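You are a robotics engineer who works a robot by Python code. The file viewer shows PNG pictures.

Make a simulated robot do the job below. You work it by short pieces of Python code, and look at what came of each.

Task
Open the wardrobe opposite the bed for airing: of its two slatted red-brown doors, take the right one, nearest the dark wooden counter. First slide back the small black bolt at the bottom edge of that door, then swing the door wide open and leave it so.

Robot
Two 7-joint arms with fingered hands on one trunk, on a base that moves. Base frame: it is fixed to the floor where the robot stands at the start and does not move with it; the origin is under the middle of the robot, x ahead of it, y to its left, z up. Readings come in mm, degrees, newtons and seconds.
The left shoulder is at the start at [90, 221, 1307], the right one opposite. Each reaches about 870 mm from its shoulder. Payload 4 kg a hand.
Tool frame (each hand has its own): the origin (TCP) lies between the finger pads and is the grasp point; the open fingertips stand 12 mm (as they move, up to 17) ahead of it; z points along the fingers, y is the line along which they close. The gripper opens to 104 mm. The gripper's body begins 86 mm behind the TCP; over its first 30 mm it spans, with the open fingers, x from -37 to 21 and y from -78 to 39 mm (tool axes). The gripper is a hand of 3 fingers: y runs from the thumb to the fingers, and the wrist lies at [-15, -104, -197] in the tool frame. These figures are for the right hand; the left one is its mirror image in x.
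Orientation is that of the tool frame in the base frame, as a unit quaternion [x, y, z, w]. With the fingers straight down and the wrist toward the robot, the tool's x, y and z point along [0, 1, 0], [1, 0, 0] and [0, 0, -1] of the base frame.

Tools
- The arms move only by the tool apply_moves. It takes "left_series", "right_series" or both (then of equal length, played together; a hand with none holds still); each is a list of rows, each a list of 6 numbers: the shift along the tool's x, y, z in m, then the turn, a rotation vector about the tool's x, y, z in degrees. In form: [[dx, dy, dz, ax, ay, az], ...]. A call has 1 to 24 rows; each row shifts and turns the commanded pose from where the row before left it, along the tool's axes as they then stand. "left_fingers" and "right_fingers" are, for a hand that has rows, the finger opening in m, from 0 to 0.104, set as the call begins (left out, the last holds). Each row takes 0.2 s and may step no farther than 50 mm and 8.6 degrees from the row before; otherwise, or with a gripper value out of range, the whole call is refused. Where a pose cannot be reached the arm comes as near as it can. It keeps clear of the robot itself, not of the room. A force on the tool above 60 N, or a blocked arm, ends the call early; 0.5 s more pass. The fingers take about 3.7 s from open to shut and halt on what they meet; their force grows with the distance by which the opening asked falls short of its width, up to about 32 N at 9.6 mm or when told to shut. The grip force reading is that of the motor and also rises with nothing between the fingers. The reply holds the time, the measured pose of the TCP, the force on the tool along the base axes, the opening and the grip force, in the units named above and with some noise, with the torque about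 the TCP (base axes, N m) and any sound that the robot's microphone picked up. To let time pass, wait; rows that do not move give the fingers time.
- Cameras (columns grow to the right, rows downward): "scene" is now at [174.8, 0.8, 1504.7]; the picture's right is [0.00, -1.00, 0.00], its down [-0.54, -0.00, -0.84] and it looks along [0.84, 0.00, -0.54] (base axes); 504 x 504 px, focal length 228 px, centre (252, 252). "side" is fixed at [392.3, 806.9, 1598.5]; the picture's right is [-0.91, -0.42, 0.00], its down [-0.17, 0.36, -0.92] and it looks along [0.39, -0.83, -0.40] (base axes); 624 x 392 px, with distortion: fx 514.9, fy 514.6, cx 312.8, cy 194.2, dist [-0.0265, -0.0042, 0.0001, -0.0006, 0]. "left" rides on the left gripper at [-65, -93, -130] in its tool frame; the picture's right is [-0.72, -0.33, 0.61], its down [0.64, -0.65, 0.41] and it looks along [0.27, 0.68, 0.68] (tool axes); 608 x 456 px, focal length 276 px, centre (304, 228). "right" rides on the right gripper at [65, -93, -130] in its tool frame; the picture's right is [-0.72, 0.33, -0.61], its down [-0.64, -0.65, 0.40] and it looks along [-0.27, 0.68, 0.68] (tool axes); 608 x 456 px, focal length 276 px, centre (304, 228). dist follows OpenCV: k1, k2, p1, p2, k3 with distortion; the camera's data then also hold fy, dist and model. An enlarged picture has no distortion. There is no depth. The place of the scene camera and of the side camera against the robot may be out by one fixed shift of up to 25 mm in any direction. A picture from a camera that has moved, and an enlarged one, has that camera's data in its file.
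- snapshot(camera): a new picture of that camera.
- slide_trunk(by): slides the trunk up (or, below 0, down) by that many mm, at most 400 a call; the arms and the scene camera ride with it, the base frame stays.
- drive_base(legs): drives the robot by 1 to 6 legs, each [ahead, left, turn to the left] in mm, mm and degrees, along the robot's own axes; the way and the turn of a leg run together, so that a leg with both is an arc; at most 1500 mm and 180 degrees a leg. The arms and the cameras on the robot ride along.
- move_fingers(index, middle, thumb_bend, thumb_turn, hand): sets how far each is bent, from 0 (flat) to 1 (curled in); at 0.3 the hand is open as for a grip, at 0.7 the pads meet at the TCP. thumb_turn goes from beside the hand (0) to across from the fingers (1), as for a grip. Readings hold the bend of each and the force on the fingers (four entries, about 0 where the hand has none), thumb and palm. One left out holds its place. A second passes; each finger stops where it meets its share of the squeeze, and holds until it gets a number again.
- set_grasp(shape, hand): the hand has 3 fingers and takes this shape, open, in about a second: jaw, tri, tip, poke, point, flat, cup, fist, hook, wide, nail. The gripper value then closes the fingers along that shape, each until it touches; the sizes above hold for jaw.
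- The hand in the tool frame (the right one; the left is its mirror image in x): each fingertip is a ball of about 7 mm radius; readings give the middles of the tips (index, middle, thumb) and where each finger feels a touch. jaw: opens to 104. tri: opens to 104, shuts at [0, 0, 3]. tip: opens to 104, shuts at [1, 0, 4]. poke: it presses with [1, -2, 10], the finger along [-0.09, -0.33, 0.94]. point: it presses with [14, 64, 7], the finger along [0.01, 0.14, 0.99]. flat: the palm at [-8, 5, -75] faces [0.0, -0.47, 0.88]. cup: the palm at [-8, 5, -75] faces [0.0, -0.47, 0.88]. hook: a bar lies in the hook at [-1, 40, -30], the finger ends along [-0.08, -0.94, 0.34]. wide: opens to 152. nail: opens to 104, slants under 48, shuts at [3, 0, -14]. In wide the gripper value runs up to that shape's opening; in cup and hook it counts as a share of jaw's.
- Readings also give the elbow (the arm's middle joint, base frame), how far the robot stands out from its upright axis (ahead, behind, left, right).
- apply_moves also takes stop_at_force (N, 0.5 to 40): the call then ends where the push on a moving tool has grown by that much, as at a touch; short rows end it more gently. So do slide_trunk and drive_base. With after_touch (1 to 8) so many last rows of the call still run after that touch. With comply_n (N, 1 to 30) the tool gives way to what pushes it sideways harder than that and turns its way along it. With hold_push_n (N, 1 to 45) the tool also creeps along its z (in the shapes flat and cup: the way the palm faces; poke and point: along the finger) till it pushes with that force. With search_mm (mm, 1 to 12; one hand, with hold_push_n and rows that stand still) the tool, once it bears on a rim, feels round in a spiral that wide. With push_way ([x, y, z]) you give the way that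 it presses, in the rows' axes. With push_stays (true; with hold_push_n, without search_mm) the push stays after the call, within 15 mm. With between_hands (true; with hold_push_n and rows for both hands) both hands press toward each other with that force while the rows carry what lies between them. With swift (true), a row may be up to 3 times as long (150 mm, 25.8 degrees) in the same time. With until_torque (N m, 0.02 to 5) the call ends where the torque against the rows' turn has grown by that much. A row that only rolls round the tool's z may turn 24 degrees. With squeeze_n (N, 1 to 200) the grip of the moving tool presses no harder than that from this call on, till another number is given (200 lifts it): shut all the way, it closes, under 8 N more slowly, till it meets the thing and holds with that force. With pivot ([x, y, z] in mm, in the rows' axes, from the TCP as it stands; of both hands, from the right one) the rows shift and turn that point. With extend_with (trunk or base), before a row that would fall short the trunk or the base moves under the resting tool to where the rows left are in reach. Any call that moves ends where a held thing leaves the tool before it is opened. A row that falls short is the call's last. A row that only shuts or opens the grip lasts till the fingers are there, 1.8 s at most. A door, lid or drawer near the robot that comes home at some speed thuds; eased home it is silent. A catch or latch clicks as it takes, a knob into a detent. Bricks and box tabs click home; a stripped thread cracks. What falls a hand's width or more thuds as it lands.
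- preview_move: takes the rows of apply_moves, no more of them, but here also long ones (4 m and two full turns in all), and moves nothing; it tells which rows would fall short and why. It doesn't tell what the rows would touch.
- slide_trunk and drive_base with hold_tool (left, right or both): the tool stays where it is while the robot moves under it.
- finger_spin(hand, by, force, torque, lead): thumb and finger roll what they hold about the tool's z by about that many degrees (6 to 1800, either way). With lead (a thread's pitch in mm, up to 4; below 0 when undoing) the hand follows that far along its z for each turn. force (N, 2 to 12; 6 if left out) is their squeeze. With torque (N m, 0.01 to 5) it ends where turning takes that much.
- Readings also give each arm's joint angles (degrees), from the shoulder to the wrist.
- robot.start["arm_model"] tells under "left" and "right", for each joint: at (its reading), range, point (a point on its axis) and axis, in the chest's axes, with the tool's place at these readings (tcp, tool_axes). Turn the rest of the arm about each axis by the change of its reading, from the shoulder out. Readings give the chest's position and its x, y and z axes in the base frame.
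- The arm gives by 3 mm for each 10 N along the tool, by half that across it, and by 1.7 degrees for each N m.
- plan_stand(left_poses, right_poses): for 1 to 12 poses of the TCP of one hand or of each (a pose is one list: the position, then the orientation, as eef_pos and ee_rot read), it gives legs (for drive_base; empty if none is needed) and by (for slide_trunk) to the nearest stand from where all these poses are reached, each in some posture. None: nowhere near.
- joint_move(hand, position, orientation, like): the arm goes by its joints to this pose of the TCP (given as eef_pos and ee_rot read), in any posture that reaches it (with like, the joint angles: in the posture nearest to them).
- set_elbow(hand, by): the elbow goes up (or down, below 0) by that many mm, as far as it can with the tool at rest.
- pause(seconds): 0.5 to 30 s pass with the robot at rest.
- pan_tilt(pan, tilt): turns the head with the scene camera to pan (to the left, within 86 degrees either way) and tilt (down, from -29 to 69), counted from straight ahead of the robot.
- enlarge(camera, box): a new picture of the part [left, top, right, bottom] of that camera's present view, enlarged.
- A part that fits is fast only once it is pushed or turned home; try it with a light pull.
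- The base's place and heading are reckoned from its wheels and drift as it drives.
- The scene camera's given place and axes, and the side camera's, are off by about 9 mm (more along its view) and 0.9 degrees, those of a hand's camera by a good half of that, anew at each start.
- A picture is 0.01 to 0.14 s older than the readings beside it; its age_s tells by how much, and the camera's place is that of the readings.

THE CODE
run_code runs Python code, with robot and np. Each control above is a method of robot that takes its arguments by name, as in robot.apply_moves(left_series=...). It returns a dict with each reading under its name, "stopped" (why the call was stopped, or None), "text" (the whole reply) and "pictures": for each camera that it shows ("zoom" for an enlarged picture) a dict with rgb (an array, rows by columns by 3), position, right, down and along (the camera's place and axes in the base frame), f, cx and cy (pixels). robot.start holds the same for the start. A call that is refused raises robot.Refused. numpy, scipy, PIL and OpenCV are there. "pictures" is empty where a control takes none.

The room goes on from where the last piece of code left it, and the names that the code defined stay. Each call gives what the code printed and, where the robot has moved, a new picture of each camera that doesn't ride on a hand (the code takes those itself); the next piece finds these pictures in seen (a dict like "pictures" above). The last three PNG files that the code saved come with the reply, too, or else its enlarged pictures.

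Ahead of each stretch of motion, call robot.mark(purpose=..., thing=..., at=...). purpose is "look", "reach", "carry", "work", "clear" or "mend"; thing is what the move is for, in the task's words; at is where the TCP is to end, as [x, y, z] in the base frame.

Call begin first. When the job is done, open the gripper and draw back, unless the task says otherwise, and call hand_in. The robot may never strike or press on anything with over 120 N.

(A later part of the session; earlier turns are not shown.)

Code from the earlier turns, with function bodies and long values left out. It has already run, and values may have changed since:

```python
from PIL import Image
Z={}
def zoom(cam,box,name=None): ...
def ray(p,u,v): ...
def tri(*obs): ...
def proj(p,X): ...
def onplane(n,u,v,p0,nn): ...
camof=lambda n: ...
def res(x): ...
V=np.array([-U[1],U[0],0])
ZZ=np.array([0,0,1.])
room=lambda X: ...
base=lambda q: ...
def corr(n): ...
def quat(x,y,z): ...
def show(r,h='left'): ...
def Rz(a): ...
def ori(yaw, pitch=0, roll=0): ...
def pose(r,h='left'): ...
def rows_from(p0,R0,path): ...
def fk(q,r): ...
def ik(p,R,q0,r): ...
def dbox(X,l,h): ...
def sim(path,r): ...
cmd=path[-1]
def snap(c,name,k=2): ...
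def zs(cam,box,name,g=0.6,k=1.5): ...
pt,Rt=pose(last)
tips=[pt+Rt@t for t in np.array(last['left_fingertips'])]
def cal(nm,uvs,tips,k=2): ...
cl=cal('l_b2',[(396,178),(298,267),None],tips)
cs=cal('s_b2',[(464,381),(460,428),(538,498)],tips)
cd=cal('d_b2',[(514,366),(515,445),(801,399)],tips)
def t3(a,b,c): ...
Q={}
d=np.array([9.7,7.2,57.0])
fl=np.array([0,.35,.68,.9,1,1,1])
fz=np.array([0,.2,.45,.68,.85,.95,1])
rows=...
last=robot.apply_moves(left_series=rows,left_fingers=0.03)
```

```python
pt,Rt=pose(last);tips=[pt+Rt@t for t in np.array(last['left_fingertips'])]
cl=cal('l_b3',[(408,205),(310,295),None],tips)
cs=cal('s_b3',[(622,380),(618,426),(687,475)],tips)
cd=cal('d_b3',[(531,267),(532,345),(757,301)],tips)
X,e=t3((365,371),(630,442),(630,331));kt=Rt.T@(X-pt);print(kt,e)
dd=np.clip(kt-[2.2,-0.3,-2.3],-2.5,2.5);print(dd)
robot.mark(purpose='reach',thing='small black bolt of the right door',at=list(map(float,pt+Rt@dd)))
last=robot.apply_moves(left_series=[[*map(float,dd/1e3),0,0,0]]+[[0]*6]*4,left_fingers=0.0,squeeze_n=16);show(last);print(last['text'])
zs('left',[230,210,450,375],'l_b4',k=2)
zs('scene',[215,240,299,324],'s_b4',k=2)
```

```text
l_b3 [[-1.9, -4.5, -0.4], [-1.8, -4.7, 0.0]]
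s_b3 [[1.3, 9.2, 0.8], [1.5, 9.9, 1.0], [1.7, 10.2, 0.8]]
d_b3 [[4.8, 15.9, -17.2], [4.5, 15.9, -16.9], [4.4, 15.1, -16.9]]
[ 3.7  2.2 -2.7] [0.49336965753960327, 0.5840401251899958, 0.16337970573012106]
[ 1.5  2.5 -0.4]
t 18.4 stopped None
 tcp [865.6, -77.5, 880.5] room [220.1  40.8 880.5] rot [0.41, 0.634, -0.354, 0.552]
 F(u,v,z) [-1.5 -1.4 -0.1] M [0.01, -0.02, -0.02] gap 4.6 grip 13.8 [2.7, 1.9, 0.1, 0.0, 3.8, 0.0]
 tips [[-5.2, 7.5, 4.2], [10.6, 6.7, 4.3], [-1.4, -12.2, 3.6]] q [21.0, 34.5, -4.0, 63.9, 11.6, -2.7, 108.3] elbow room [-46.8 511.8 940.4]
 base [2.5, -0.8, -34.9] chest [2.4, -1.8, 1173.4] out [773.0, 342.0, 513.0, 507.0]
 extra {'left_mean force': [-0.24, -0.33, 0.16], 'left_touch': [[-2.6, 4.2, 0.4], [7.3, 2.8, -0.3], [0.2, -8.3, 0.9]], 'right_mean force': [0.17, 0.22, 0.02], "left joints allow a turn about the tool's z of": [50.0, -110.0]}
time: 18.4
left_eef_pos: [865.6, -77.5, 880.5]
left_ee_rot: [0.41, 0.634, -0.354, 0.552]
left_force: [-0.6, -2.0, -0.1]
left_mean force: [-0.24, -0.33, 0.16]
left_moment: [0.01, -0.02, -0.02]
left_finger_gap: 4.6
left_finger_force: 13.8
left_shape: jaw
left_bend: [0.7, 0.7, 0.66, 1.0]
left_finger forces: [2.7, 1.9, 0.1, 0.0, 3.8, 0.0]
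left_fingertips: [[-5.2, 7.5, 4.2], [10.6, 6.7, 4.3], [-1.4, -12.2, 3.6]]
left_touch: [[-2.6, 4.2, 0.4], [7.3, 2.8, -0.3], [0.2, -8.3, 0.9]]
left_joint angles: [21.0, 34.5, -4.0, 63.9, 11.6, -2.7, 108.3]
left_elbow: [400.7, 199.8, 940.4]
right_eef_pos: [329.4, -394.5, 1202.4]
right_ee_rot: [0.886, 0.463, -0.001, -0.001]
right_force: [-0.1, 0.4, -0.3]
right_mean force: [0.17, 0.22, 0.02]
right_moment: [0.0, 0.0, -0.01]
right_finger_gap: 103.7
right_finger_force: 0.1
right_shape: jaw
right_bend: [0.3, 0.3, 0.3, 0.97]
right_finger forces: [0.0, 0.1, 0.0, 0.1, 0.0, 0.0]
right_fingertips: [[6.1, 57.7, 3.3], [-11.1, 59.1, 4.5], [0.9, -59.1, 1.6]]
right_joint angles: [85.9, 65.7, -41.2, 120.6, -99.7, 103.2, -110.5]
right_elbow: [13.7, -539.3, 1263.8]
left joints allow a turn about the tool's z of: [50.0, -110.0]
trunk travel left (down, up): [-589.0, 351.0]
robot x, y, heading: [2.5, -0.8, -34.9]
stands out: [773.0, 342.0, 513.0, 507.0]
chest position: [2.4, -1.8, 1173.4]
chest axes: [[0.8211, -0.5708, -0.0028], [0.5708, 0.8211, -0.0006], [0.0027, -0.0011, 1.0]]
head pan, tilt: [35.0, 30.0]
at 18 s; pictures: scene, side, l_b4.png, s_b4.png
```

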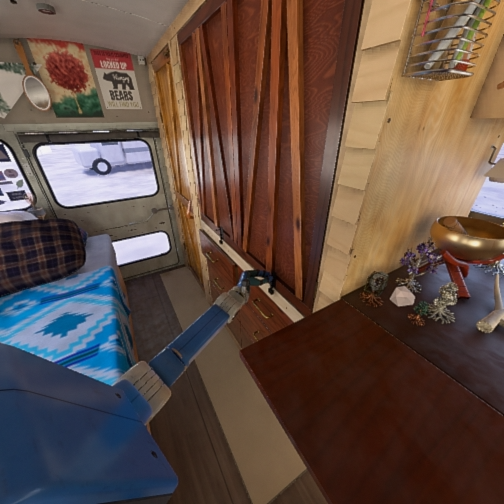

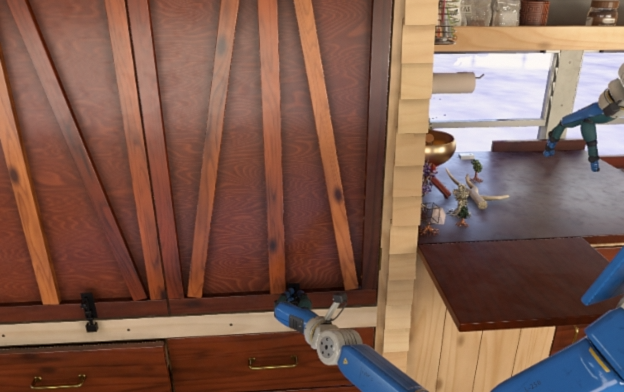

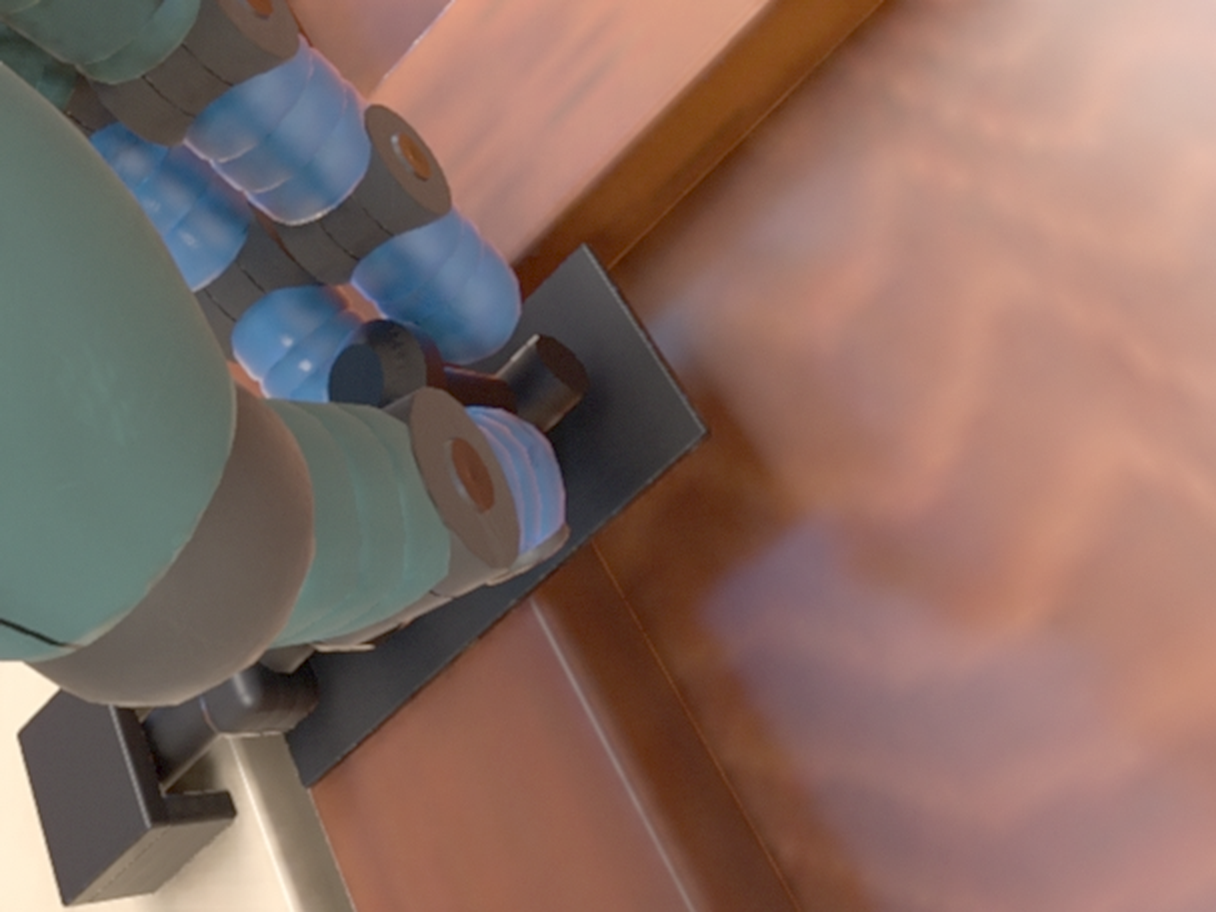

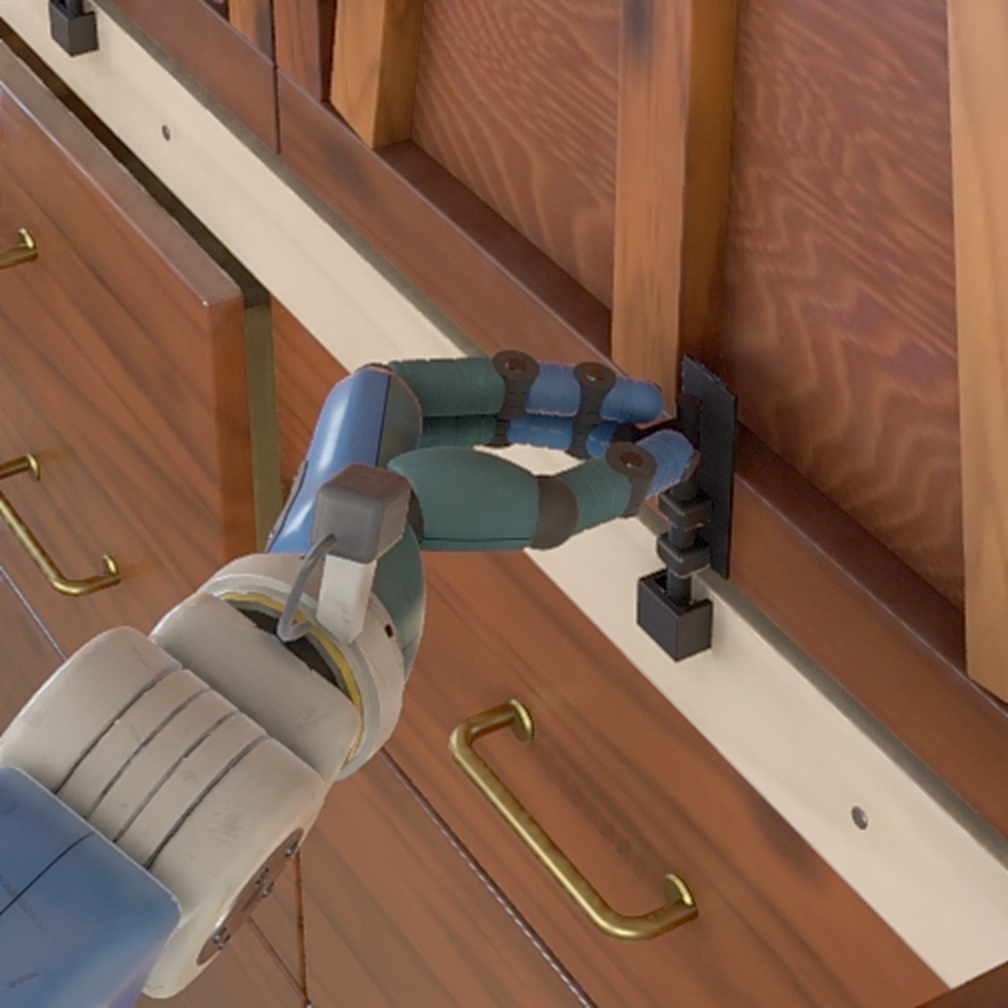

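```python
pt,Rt=pose(last);pgrip=pt.copy()
up=Rt.T@ZZ
robot.mark(purpose='work',thing='small black bolt of the right door',at=list(map(float,pt+ZZ*18)))
last=robot.apply_moves(left_series=[[*map(float,up*0.002),0,0,0]]*9,squeeze_n=26,stop_at_force=8);show(last)
zs('left',[200,230,420,395],'l_b5',k=2)
zs('scene',[215,240,299,324],'s_b5',k=2)
```

```text
t 20.8 stopped stopped in row 9 (left hand): the force on the tool changed by as much as was asked; the commanded pose now lies on the row's line, as far along as the tool got
 tcp [865.8, -81.2, 895.4] room [218.5  37.5 895.4] rot [0.412, 0.635, -0.354, 0.549]
 F(u,v,z) [ 0.2 -2.9  0.2] M [-0.05, -0.05, -0.12] gap 0.0 grip 26.4 [0.0, 31.0, 0.0, 0.0, 0.0, 0.0]
 tips [[-6.6, -1.1, 2.9], [13.2, 2.1, 3.2], [-0.2, -6.9, 1.6]] q [20.9, 35.5, -4.2, 66.8, 12.4, -5.7, 108.3] elbow room [-40.3 516.3 941.9]
 base [2.6, -0.7, -34.9] chest [2.2, -2.3, 1173.4] out [772.0, 342.0, 509.0, 507.0]
 extra {'left_touch': [None, [11.1, 4.3, 2.6], None], "left joints allow a turn about the tool's z of": [50.0, -110.0], 'stopped in row 9 (left hand)': "the force on the tool changed by as much as was asked; the commanded pose now lies on the row's line, as far along as the tool got"}
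at 21 s; pictures: scene, side, l_b5.png, s_b5.png
```

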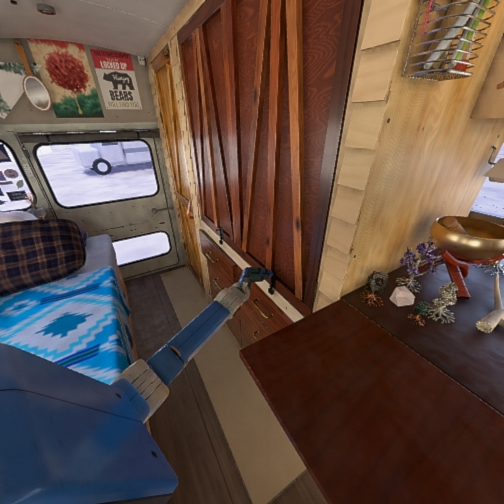

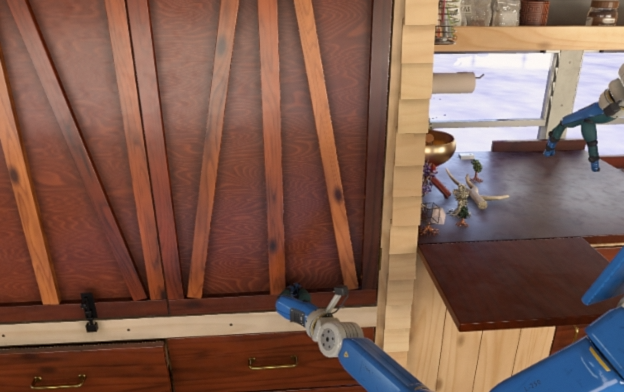

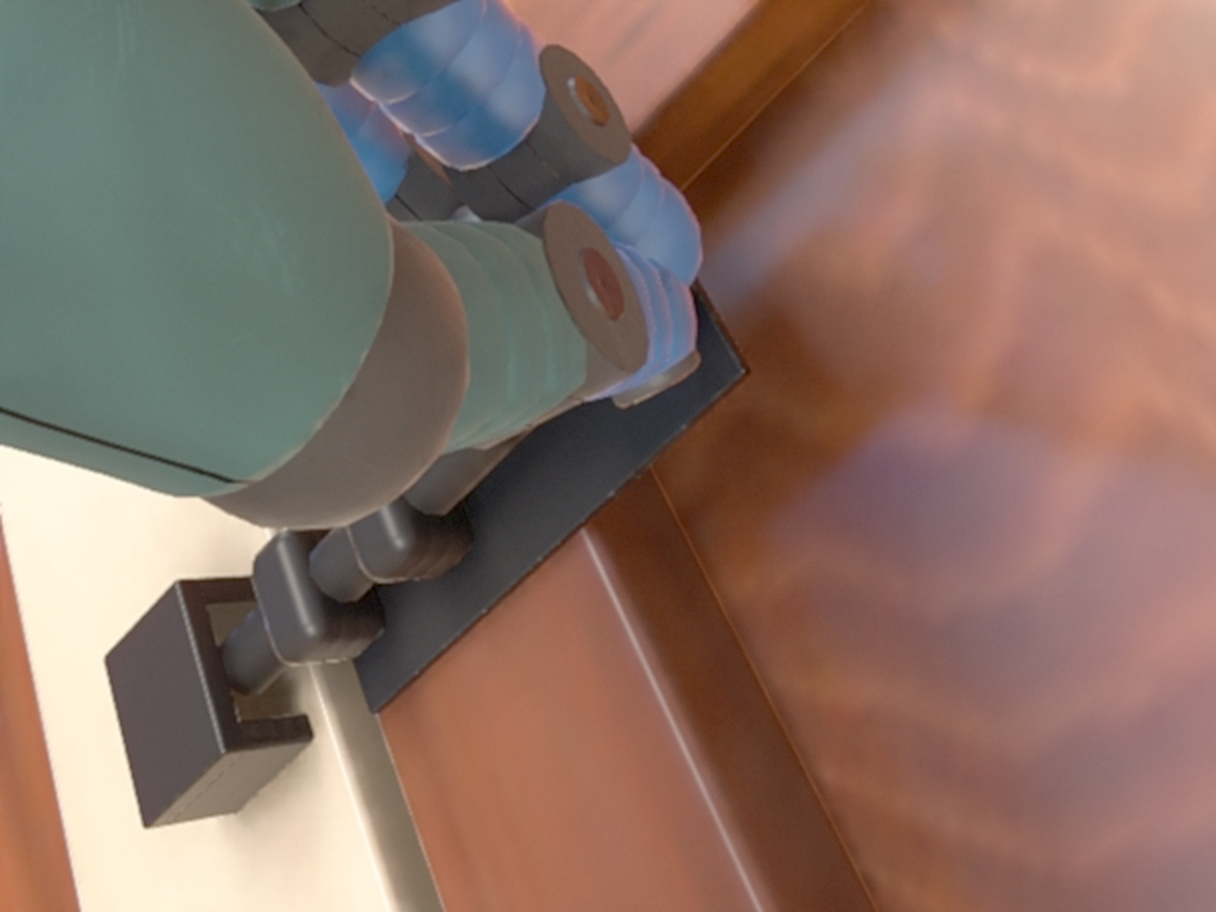

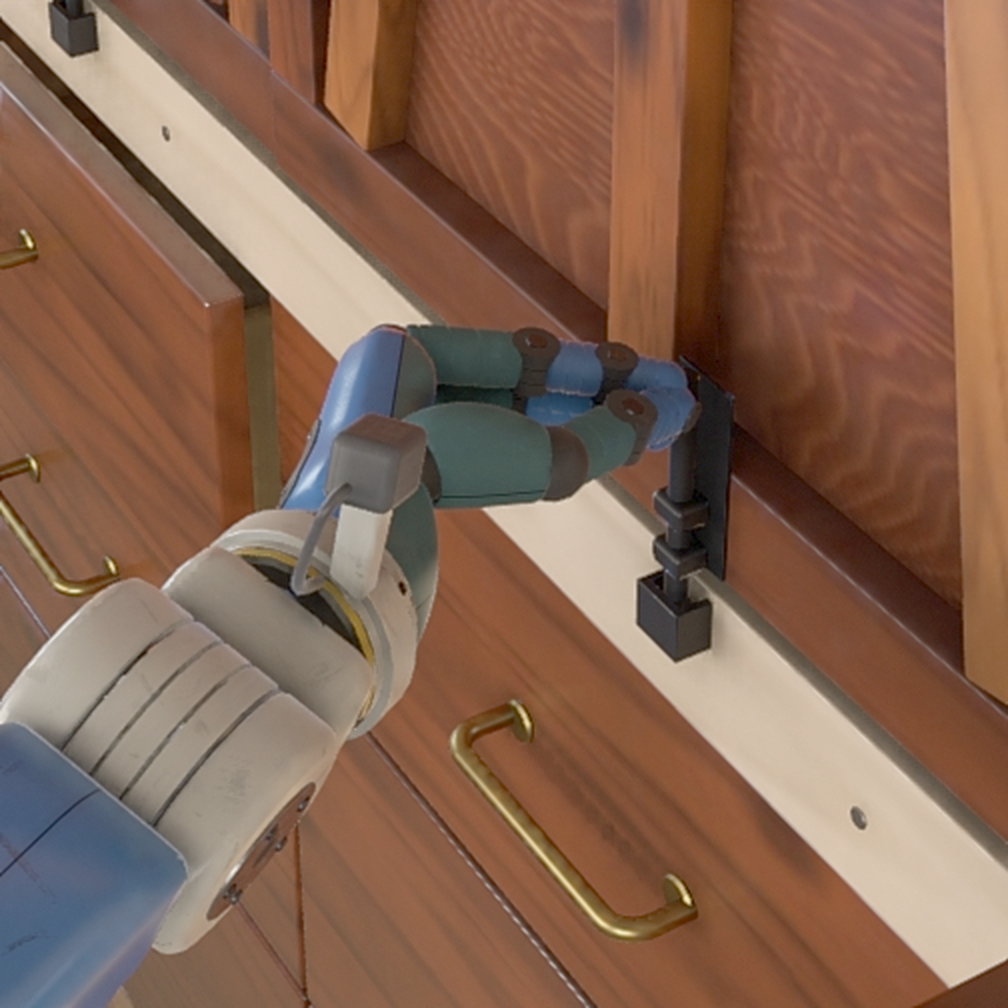

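```python
zs('left',[200,300,301,376],'l_b6',k=2)
zs('side',[262,273,326,323],'d_b6',k=2)
p=robot.snapshot(camera='right')['pictures']['right'];print(proj(p,Q['knob']))
zs('scene',[255,265,290,300],'s_b6',k=2)
print(last['text'][:900])
```

```text
[-48.4 -19.9]
time: 20.8
left_eef_pos: [865.8, -81.2, 895.4]
left_ee_rot: [0.412, 0.635, -0.354, 0.549]
left_force: [1.6, -2.4, 0.2]
left_moment: [-0.05, -0.05, -0.12]
left_finger_gap: 0.0
left_finger_force: 26.4
left_shape: jaw
left_bend: [0.72, 0.71, 0.7, 1.0]
left_finger forces: [0.0, 31.0, 0.0, 0.0, 0.0, 0.0]
left_fingertips: [[-6.6, -1.1, 2.9], [13.2, 2.1, 3.2], [-0.2, -6.9, 1.6]]
left_touch: [-, [11.1, 4.3, 2.6], -]
left_joint angles: [20.9, 35.5, -4.2, 66.8, 12.4, -5.7, 108.3]
left_elbow: [404.1, 207.0, 941.9]
right_eef_pos: [328.8, -394.9, 1202.4]
right_ee_rot: [0.886, 0.463, 0.0, -0.001]
right_force: [1.8, -0.4, -0.1]
right_moment: [0.01, 0.01, -0.01]
right_finger_gap: 103.7
right_finger_force: 0.0
right_shape: jaw
right_bend: [0.3, 0.3, 0.3, 0.97]
right_finger forces: [0.0, 0.1, 0.0, 0.0, 0.0, 0.1]
right_fingertips: [[6.1, 57.7, 3.3], [-11.1, 59.1, 4.5], [0.9, -59.1, 1.6]]
right_joint angles
at 21 s; pictures: l_b6.png, d_b6.png, s_b6.png
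```

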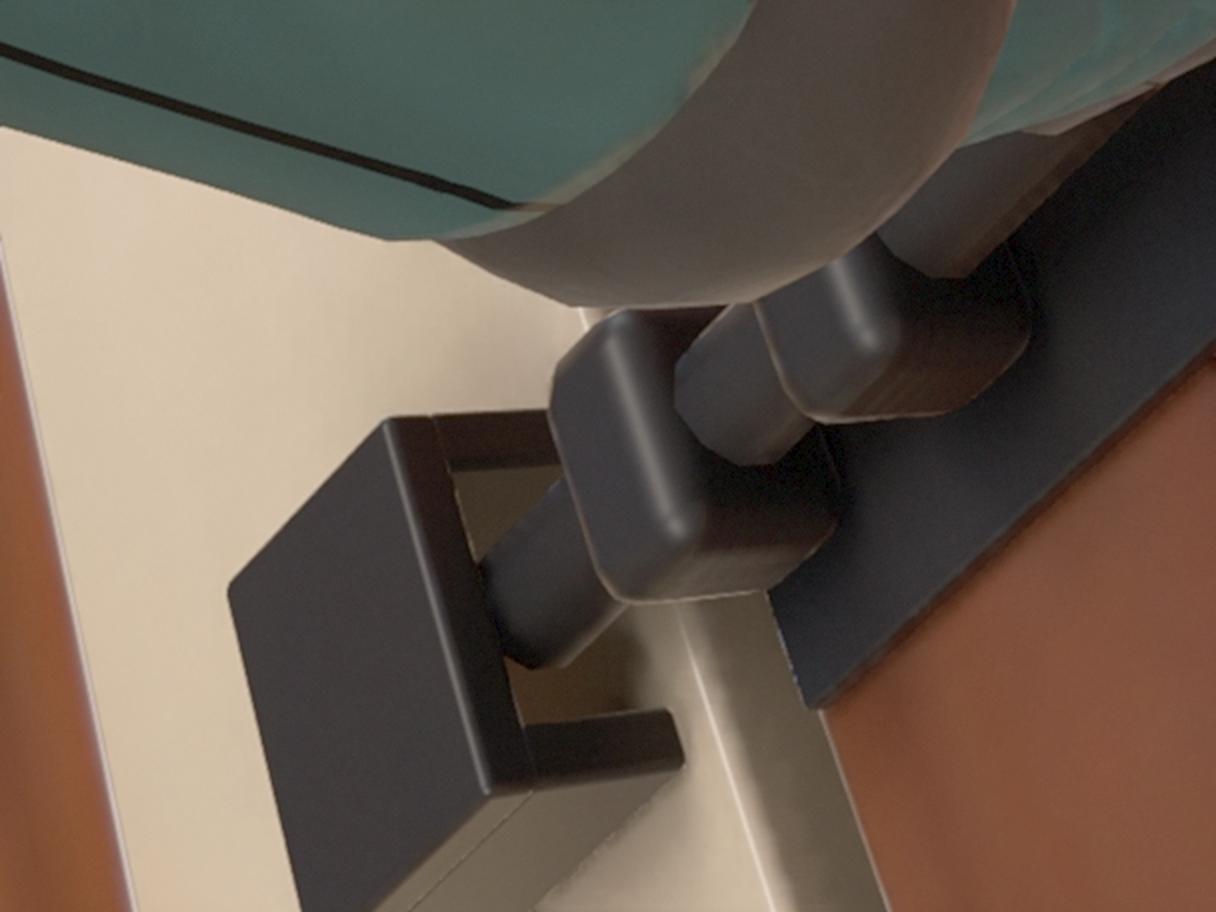

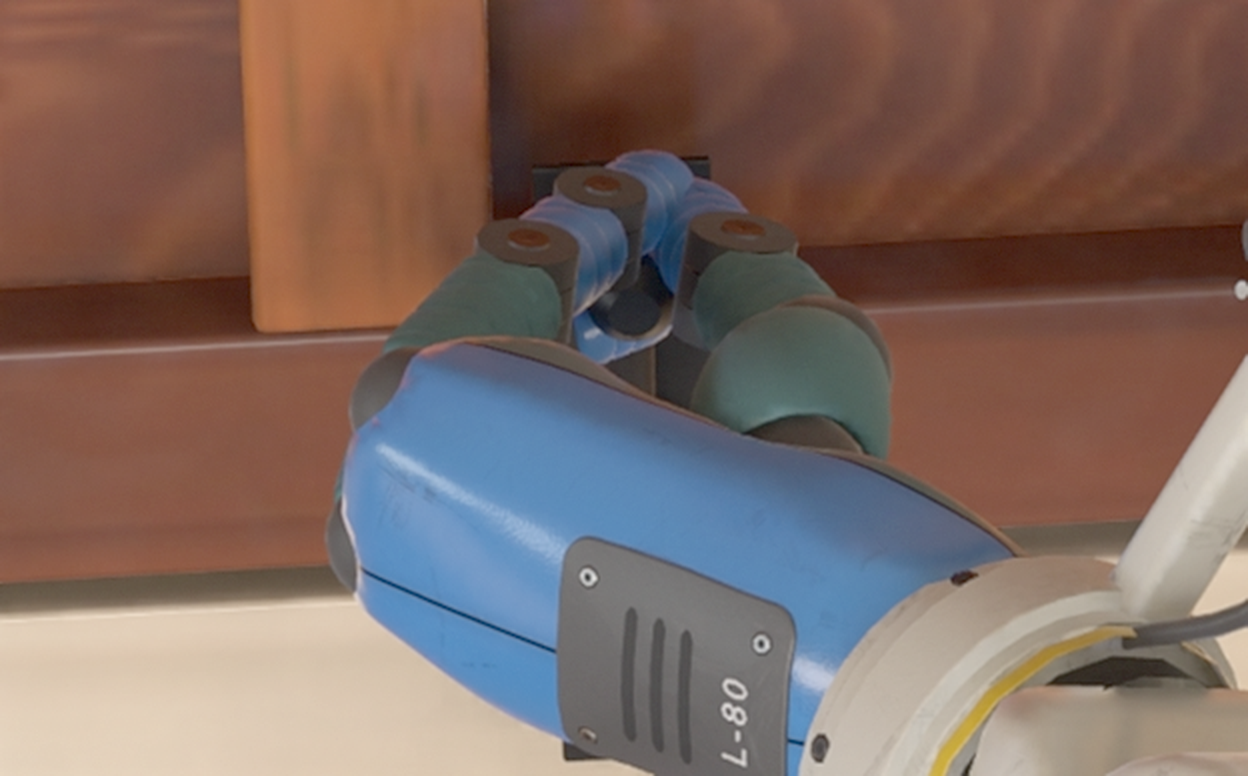

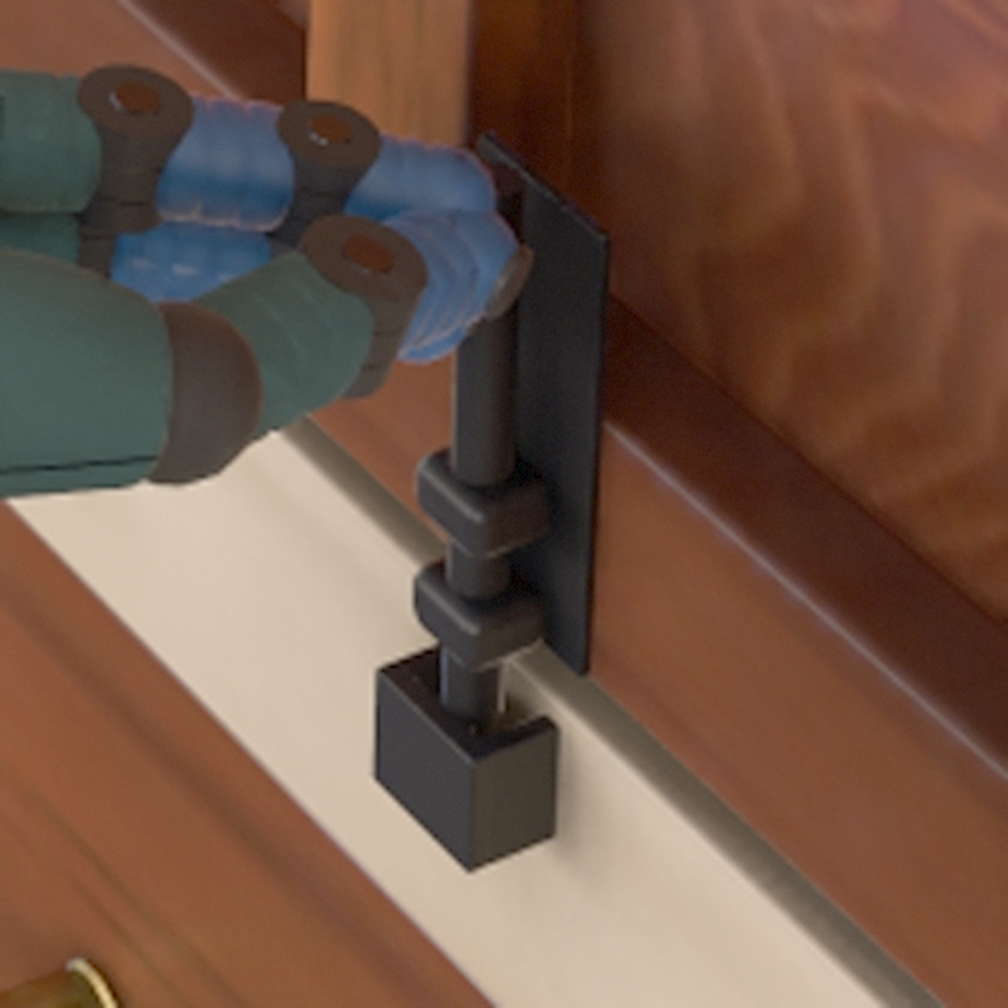

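```python
pt,Rt=pose(last)
steps=[-V*1.0+ZZ*0.5,-V*0.6+ZZ*1.5]+[ZZ*1.5]*7
robot.mark(purpose='work',thing='small black bolt of the right door',at=list(map(float,pt+sum(steps))))
last=robot.apply_moves(left_series=[[*map(float,Rt.T@d/1e3),0,0,0] for d in steps],stop_at_force=10);show(last)
zs('left',[200,230,420,395],'l_b7',k=2)
zs('scene',[255,265,290,300],'s_b7',k=2)
zs('side',[262,273,326,323],'d_b7',k=2)
```

```text
t 23.1 stopped None
 tcp [867.3, -81.5, 906.2] room [219.6  36.5 906.2] rot [0.411, 0.636, -0.354, 0.549]
 F(u,v,z) [-2.1 -1.2 -1.6] M [-0.06, -0.04, -0.13] gap 0.0 grip 26.0 [0.0, 45.0, 0.0, 0.1, 0.1, 0.1]
 tips [[-6.3, -1.4, 2.4], [12.5, 1.3, 4.1], [0.9, -7.7, 2.5]] q [21.0, 36.3, -4.2, 68.5, 13.2, -7.6, 108.4] elbow room [-40.2 518.3 944.5]
 base [2.5, -0.8, -34.9] chest [2.3, -2.1, 1173.4] out [773.0, 342.0, 510.0, 507.0]
 extra {'left_touch': [None, [10.8, 3.6, 2.4], None], "left joints allow a turn about the tool's z of": [50.0, -110.0]}
at 23 s; pictures: scene, side, l_b7.png, s_b7.png, d_b7.png
```

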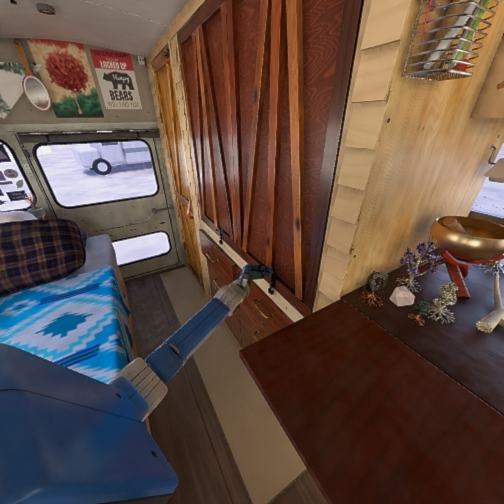

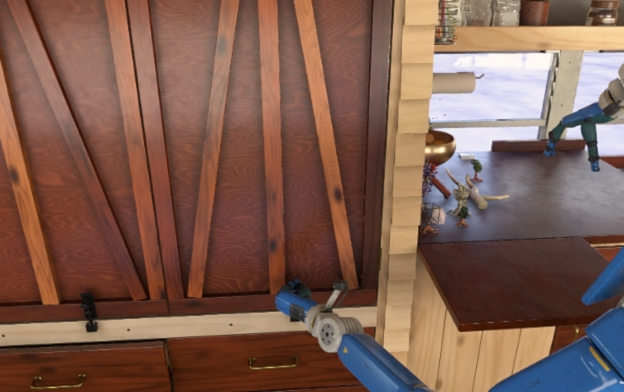

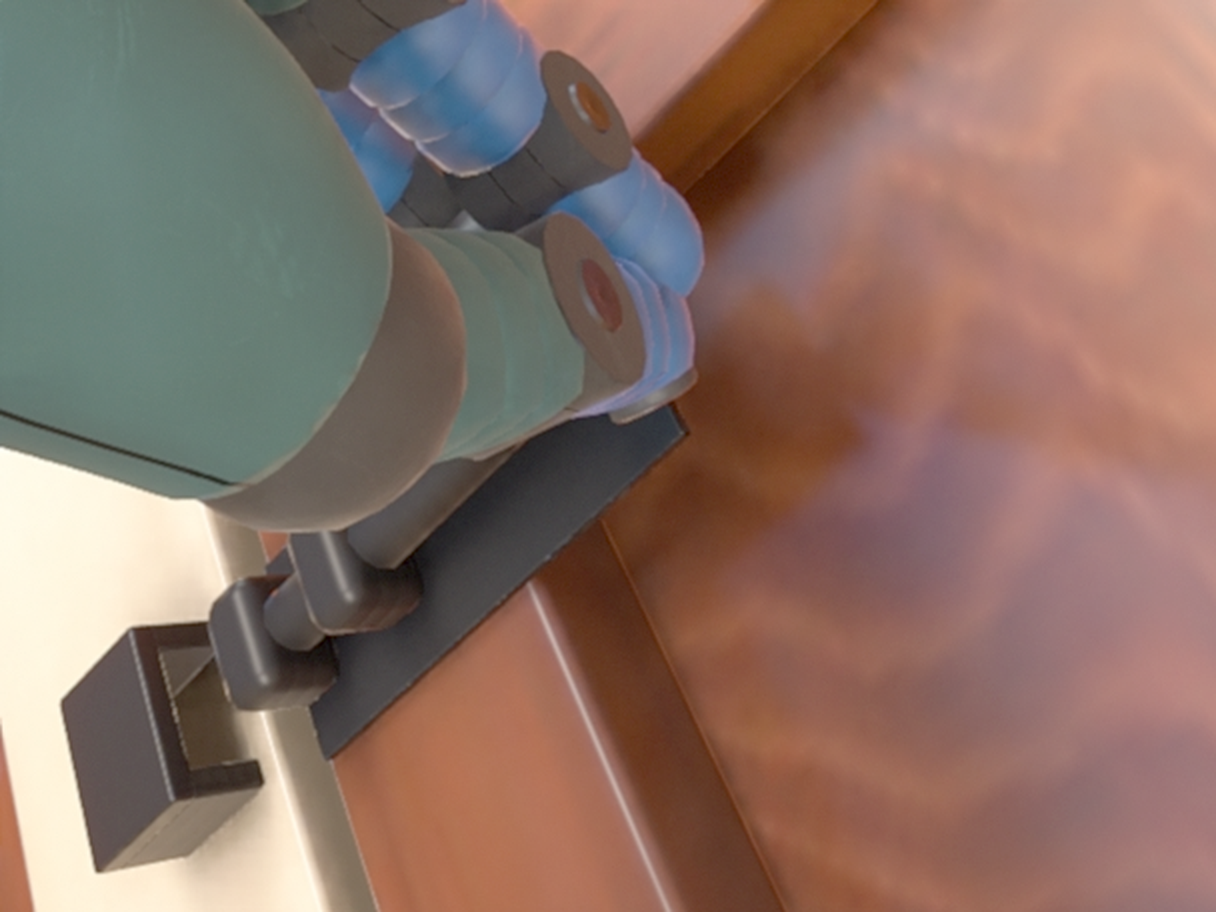

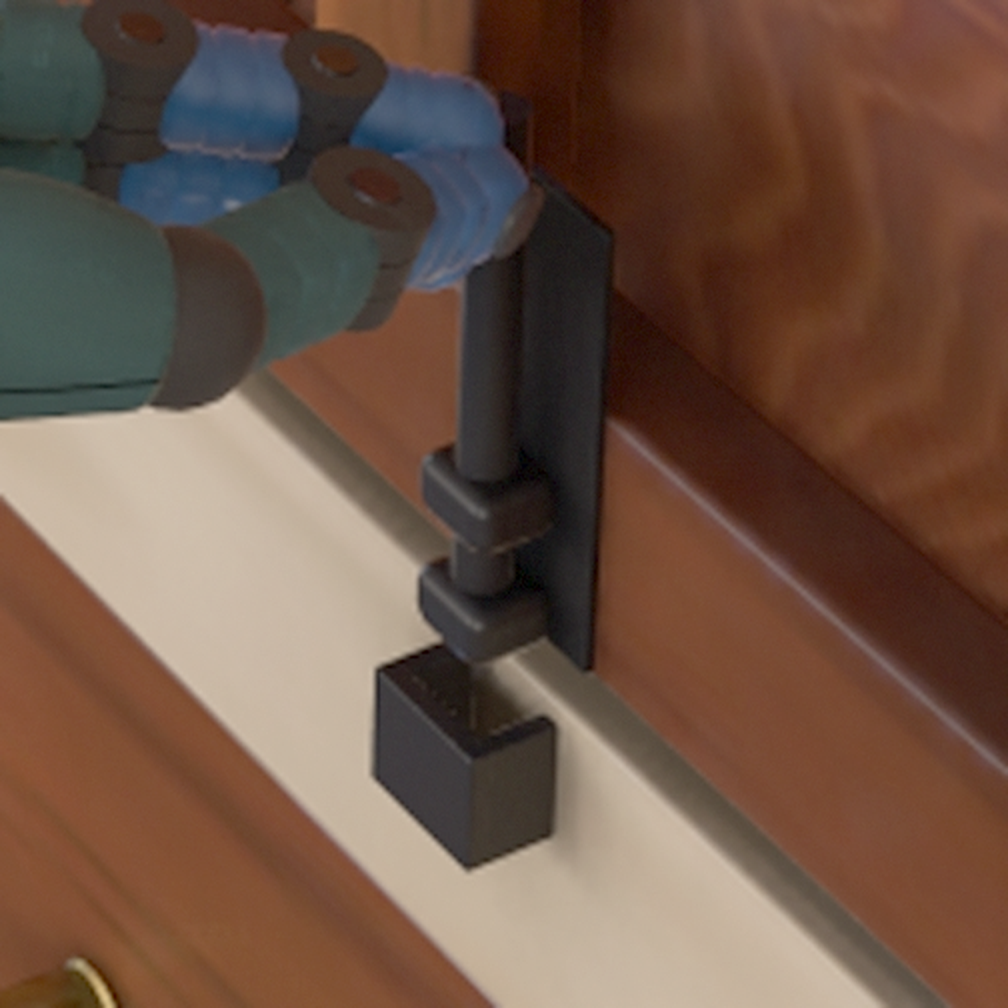

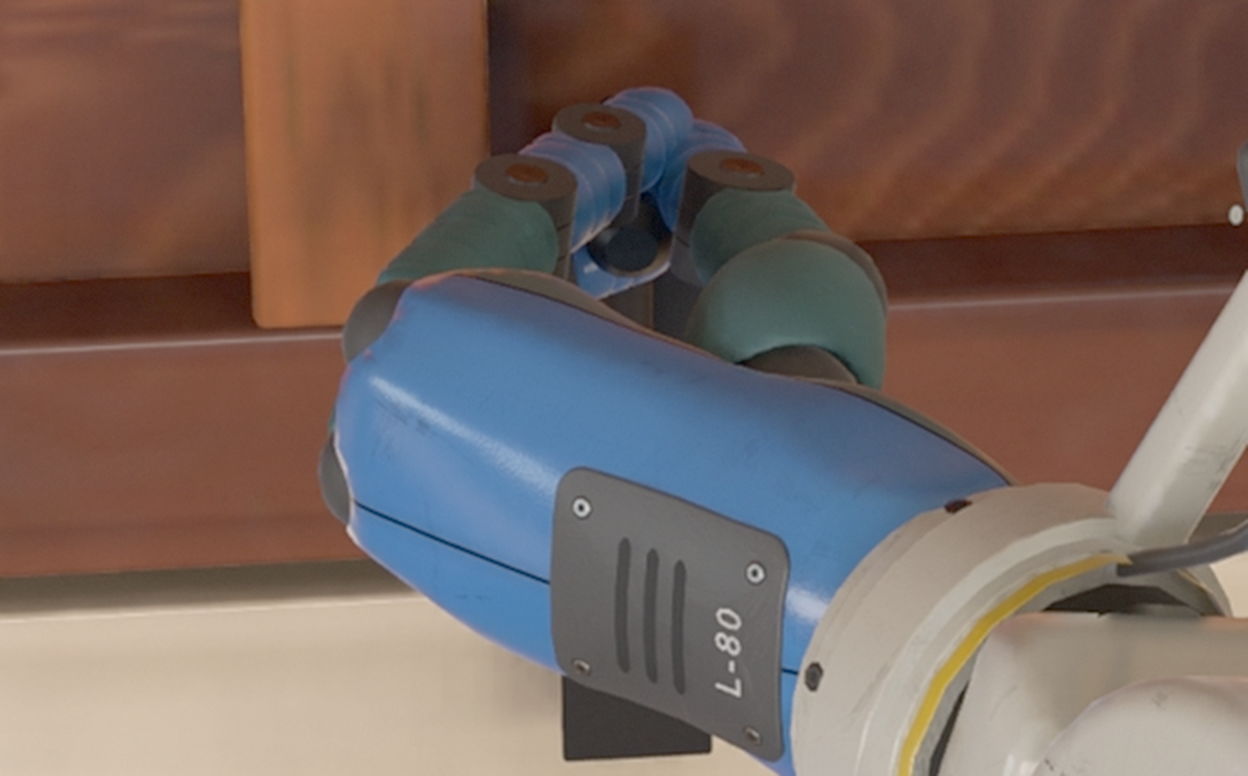

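```python
pt,Rt=pose(last)
robot.mark(purpose='work',thing='small black bolt of the right door',at=list(map(float,pt+ZZ*4)))
last=robot.apply_moves(left_series=[[*map(float,Rt.T@ZZ/1e3),0,0,0]]*4,stop_at_force=4,squeeze_n=16);show(last)
zs('left',[200,230,420,395],'l_b8',k=2)
zs('scene',[255,265,290,300],'s_b8',k=2)
zs('side',[262,273,326,323],'d_b8',k=2)
```

```text
t 24.5 stopped None
 tcp [866.7, -81.6, 911.4] room [219.1  36.7 911.4] rot [0.411, 0.636, -0.354, 0.548]
 F(u,v,z) [-2.3 -0.3 -0.7] M [0.07, 0.01, -0.21] gap 0.0 grip 16.2 [22.9, 39.8, 0.0, 0.0, 0.0, 0.1]
 tips [[-6.3, -1.4, 2.4], [11.9, 1.0, 4.1], [2.1, -8.0, 2.7]] q [21.0, 36.5, -4.0, 69.3, 13.3, -8.4, 108.4] elbow room [-37.  518.7 945.2]
 base [2.5, -0.8, -34.9] chest [1.9, -2.1, 1173.4] out [773.0, 342.0, 509.0, 507.0]
 extra {'left_touch': [[-2.3, -0.7, 0.8], [9.1, 3.9, 3.1], None], "left joints allow a turn about the tool's z of": [60.0, -110.0]}
at 24 s; pictures: scene, side, l_b8.png, s_b8.png, d_b8.png
```

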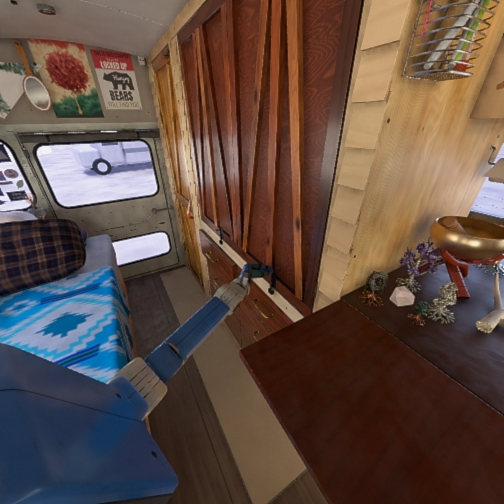

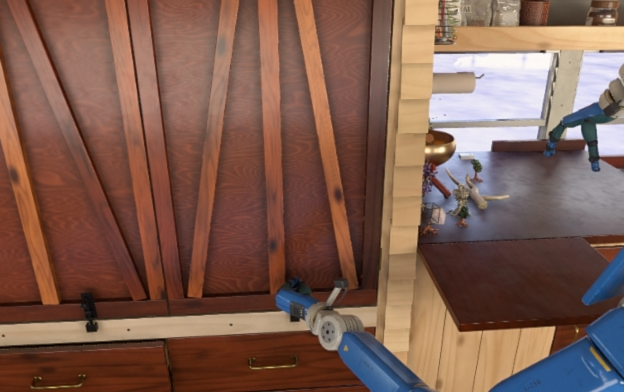

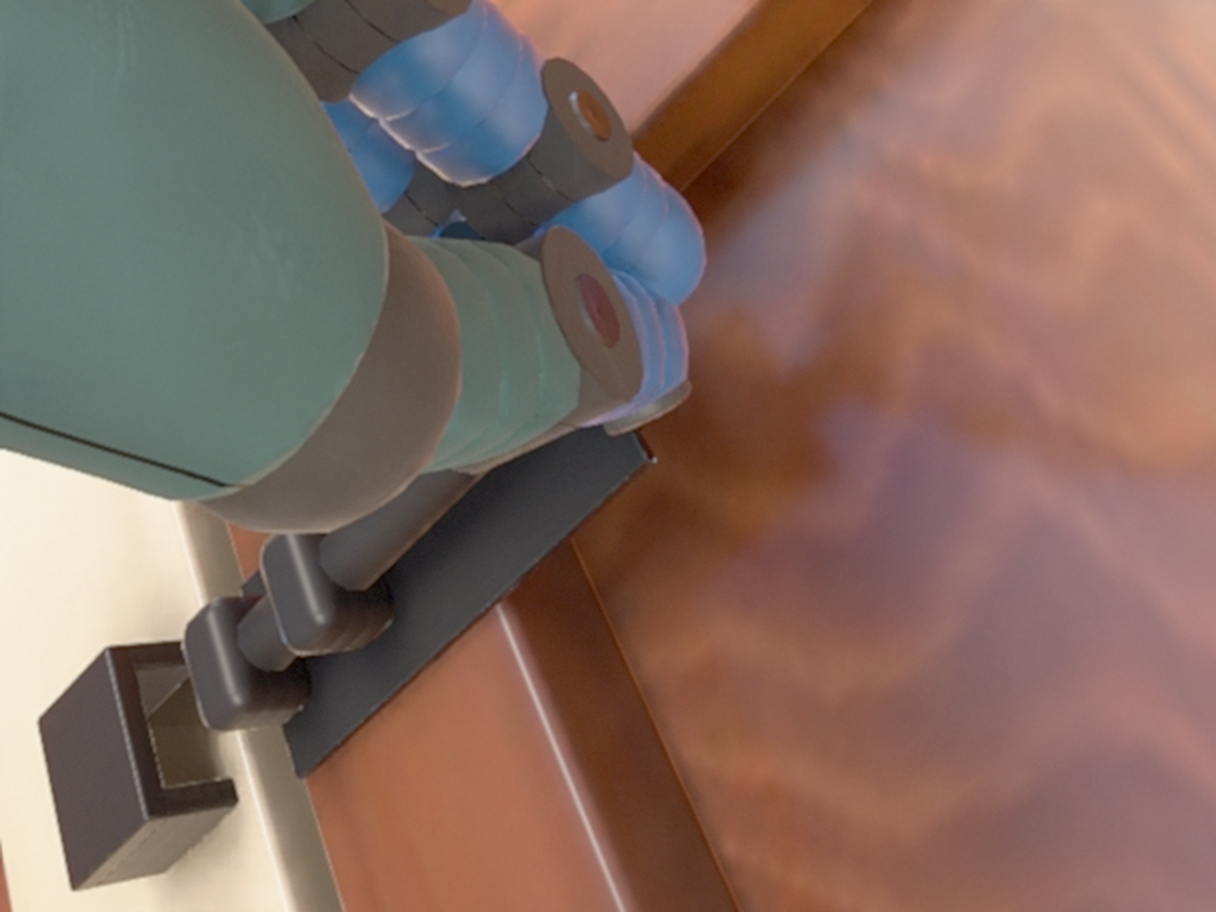

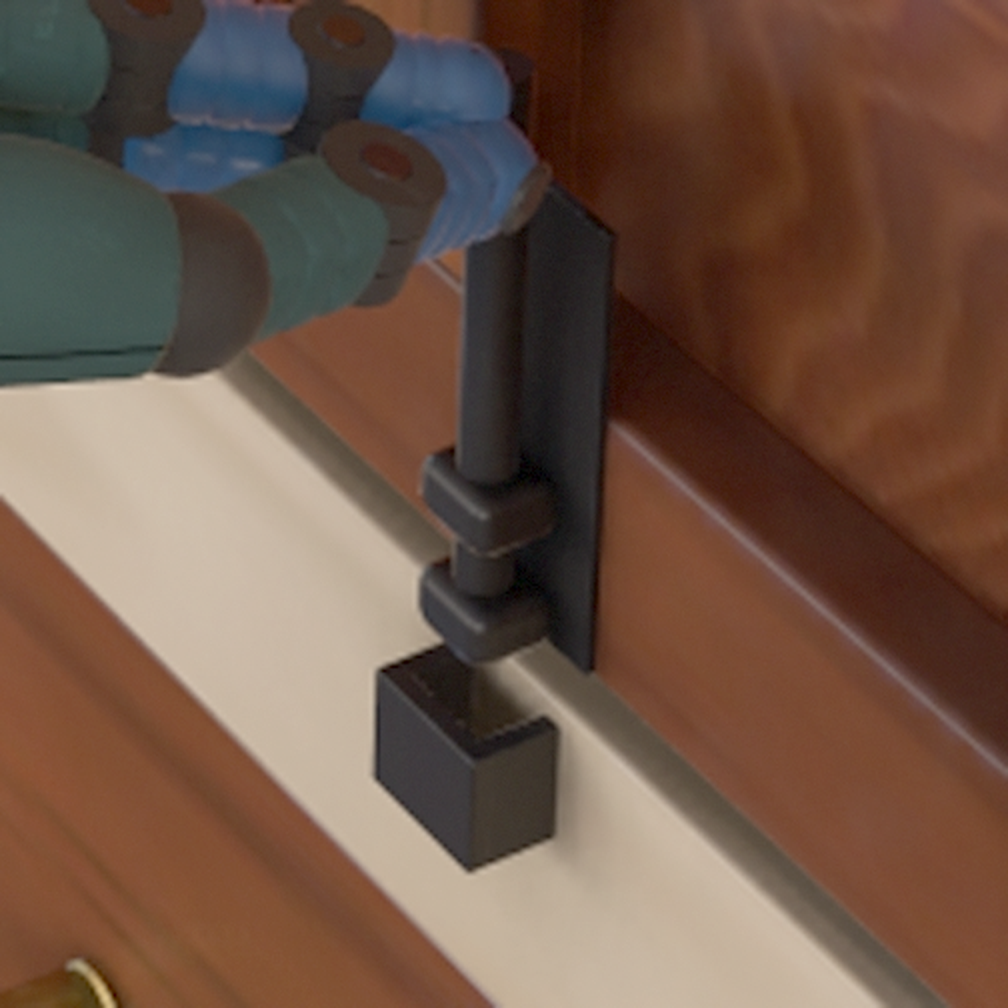

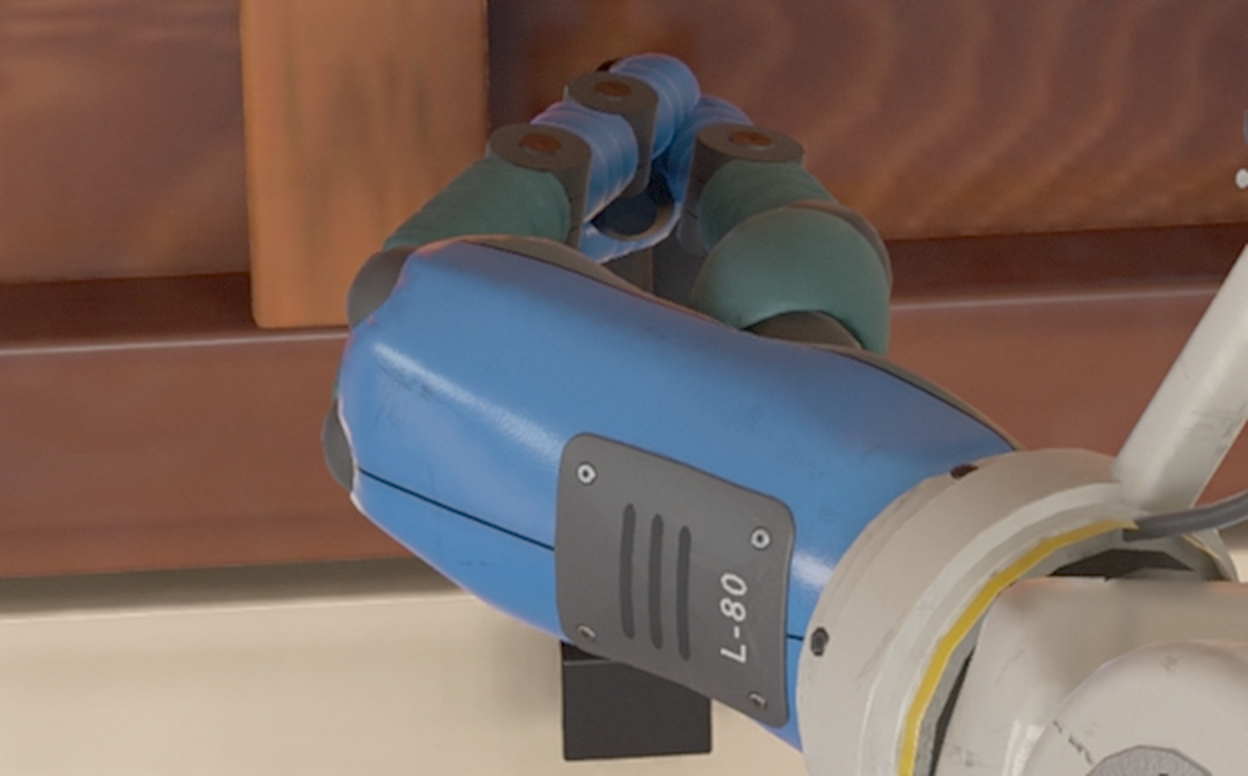

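```python
pt,Rt=pose(last)
robot.mark(purpose='work',thing='small black bolt of the right door',at=list(map(float,pt+ZZ*4)))
last=robot.apply_moves(left_series=[[*map(float,Rt.T@ZZ*1.2/1e3),0,0,0]]*7,stop_at_force=4);show(last)
zs('scene',[255,260,295,300],'s_b9',k=2)
zs('scene',[285,270,335,320],'s_h',k=2)
zs('side',[352,240,408,310],'d_h',k=2)
```

```text
t 26.2 stopped stopped in row 6 (left hand): the force on the tool changed by as much as was asked; the commanded pose now lies on the row's line, as far along as the tool got
 tcp [866.9, -82.4, 915.1] room [218.8  35.9 915.1] rot [0.411, 0.636, -0.354, 0.548]
 F(u,v,z) [-2.6 -1.1 -0.6] M [-0.07, -0.01, -0.08] gap 0.0 grip 15.9 [0.1, 43.8, 0.0, 0.1, 19.8, 0.0]
 tips [[-5.5, -3.0, 1.6], [13.3, 0.6, 3.0], [3.4, -8.0, 2.9]] q [21.0, 36.6, -3.9, 69.8, 13.5, -8.9, 108.3] elbow room [-34.7 516.5 946. ]
 base [2.5, -0.8, -34.9] chest [2.3, -2.3, 1173.4] out [773.0, 342.0, 509.0, 507.0]
 extra {'left_touch': [None, [11.0, 3.5, 3.5], [2.3, -4.6, -1.1]], "left joints allow a turn about the tool's z of": [60.0, -110.0], 'stopped in row 6 (left hand)': "the force on the tool changed by as much as was asked; the commanded pose now lies on the row's line, as far along as the tool got"}
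at 26 s; pictures: scene, side, s_b9.png, s_h.png, d_h.png
```

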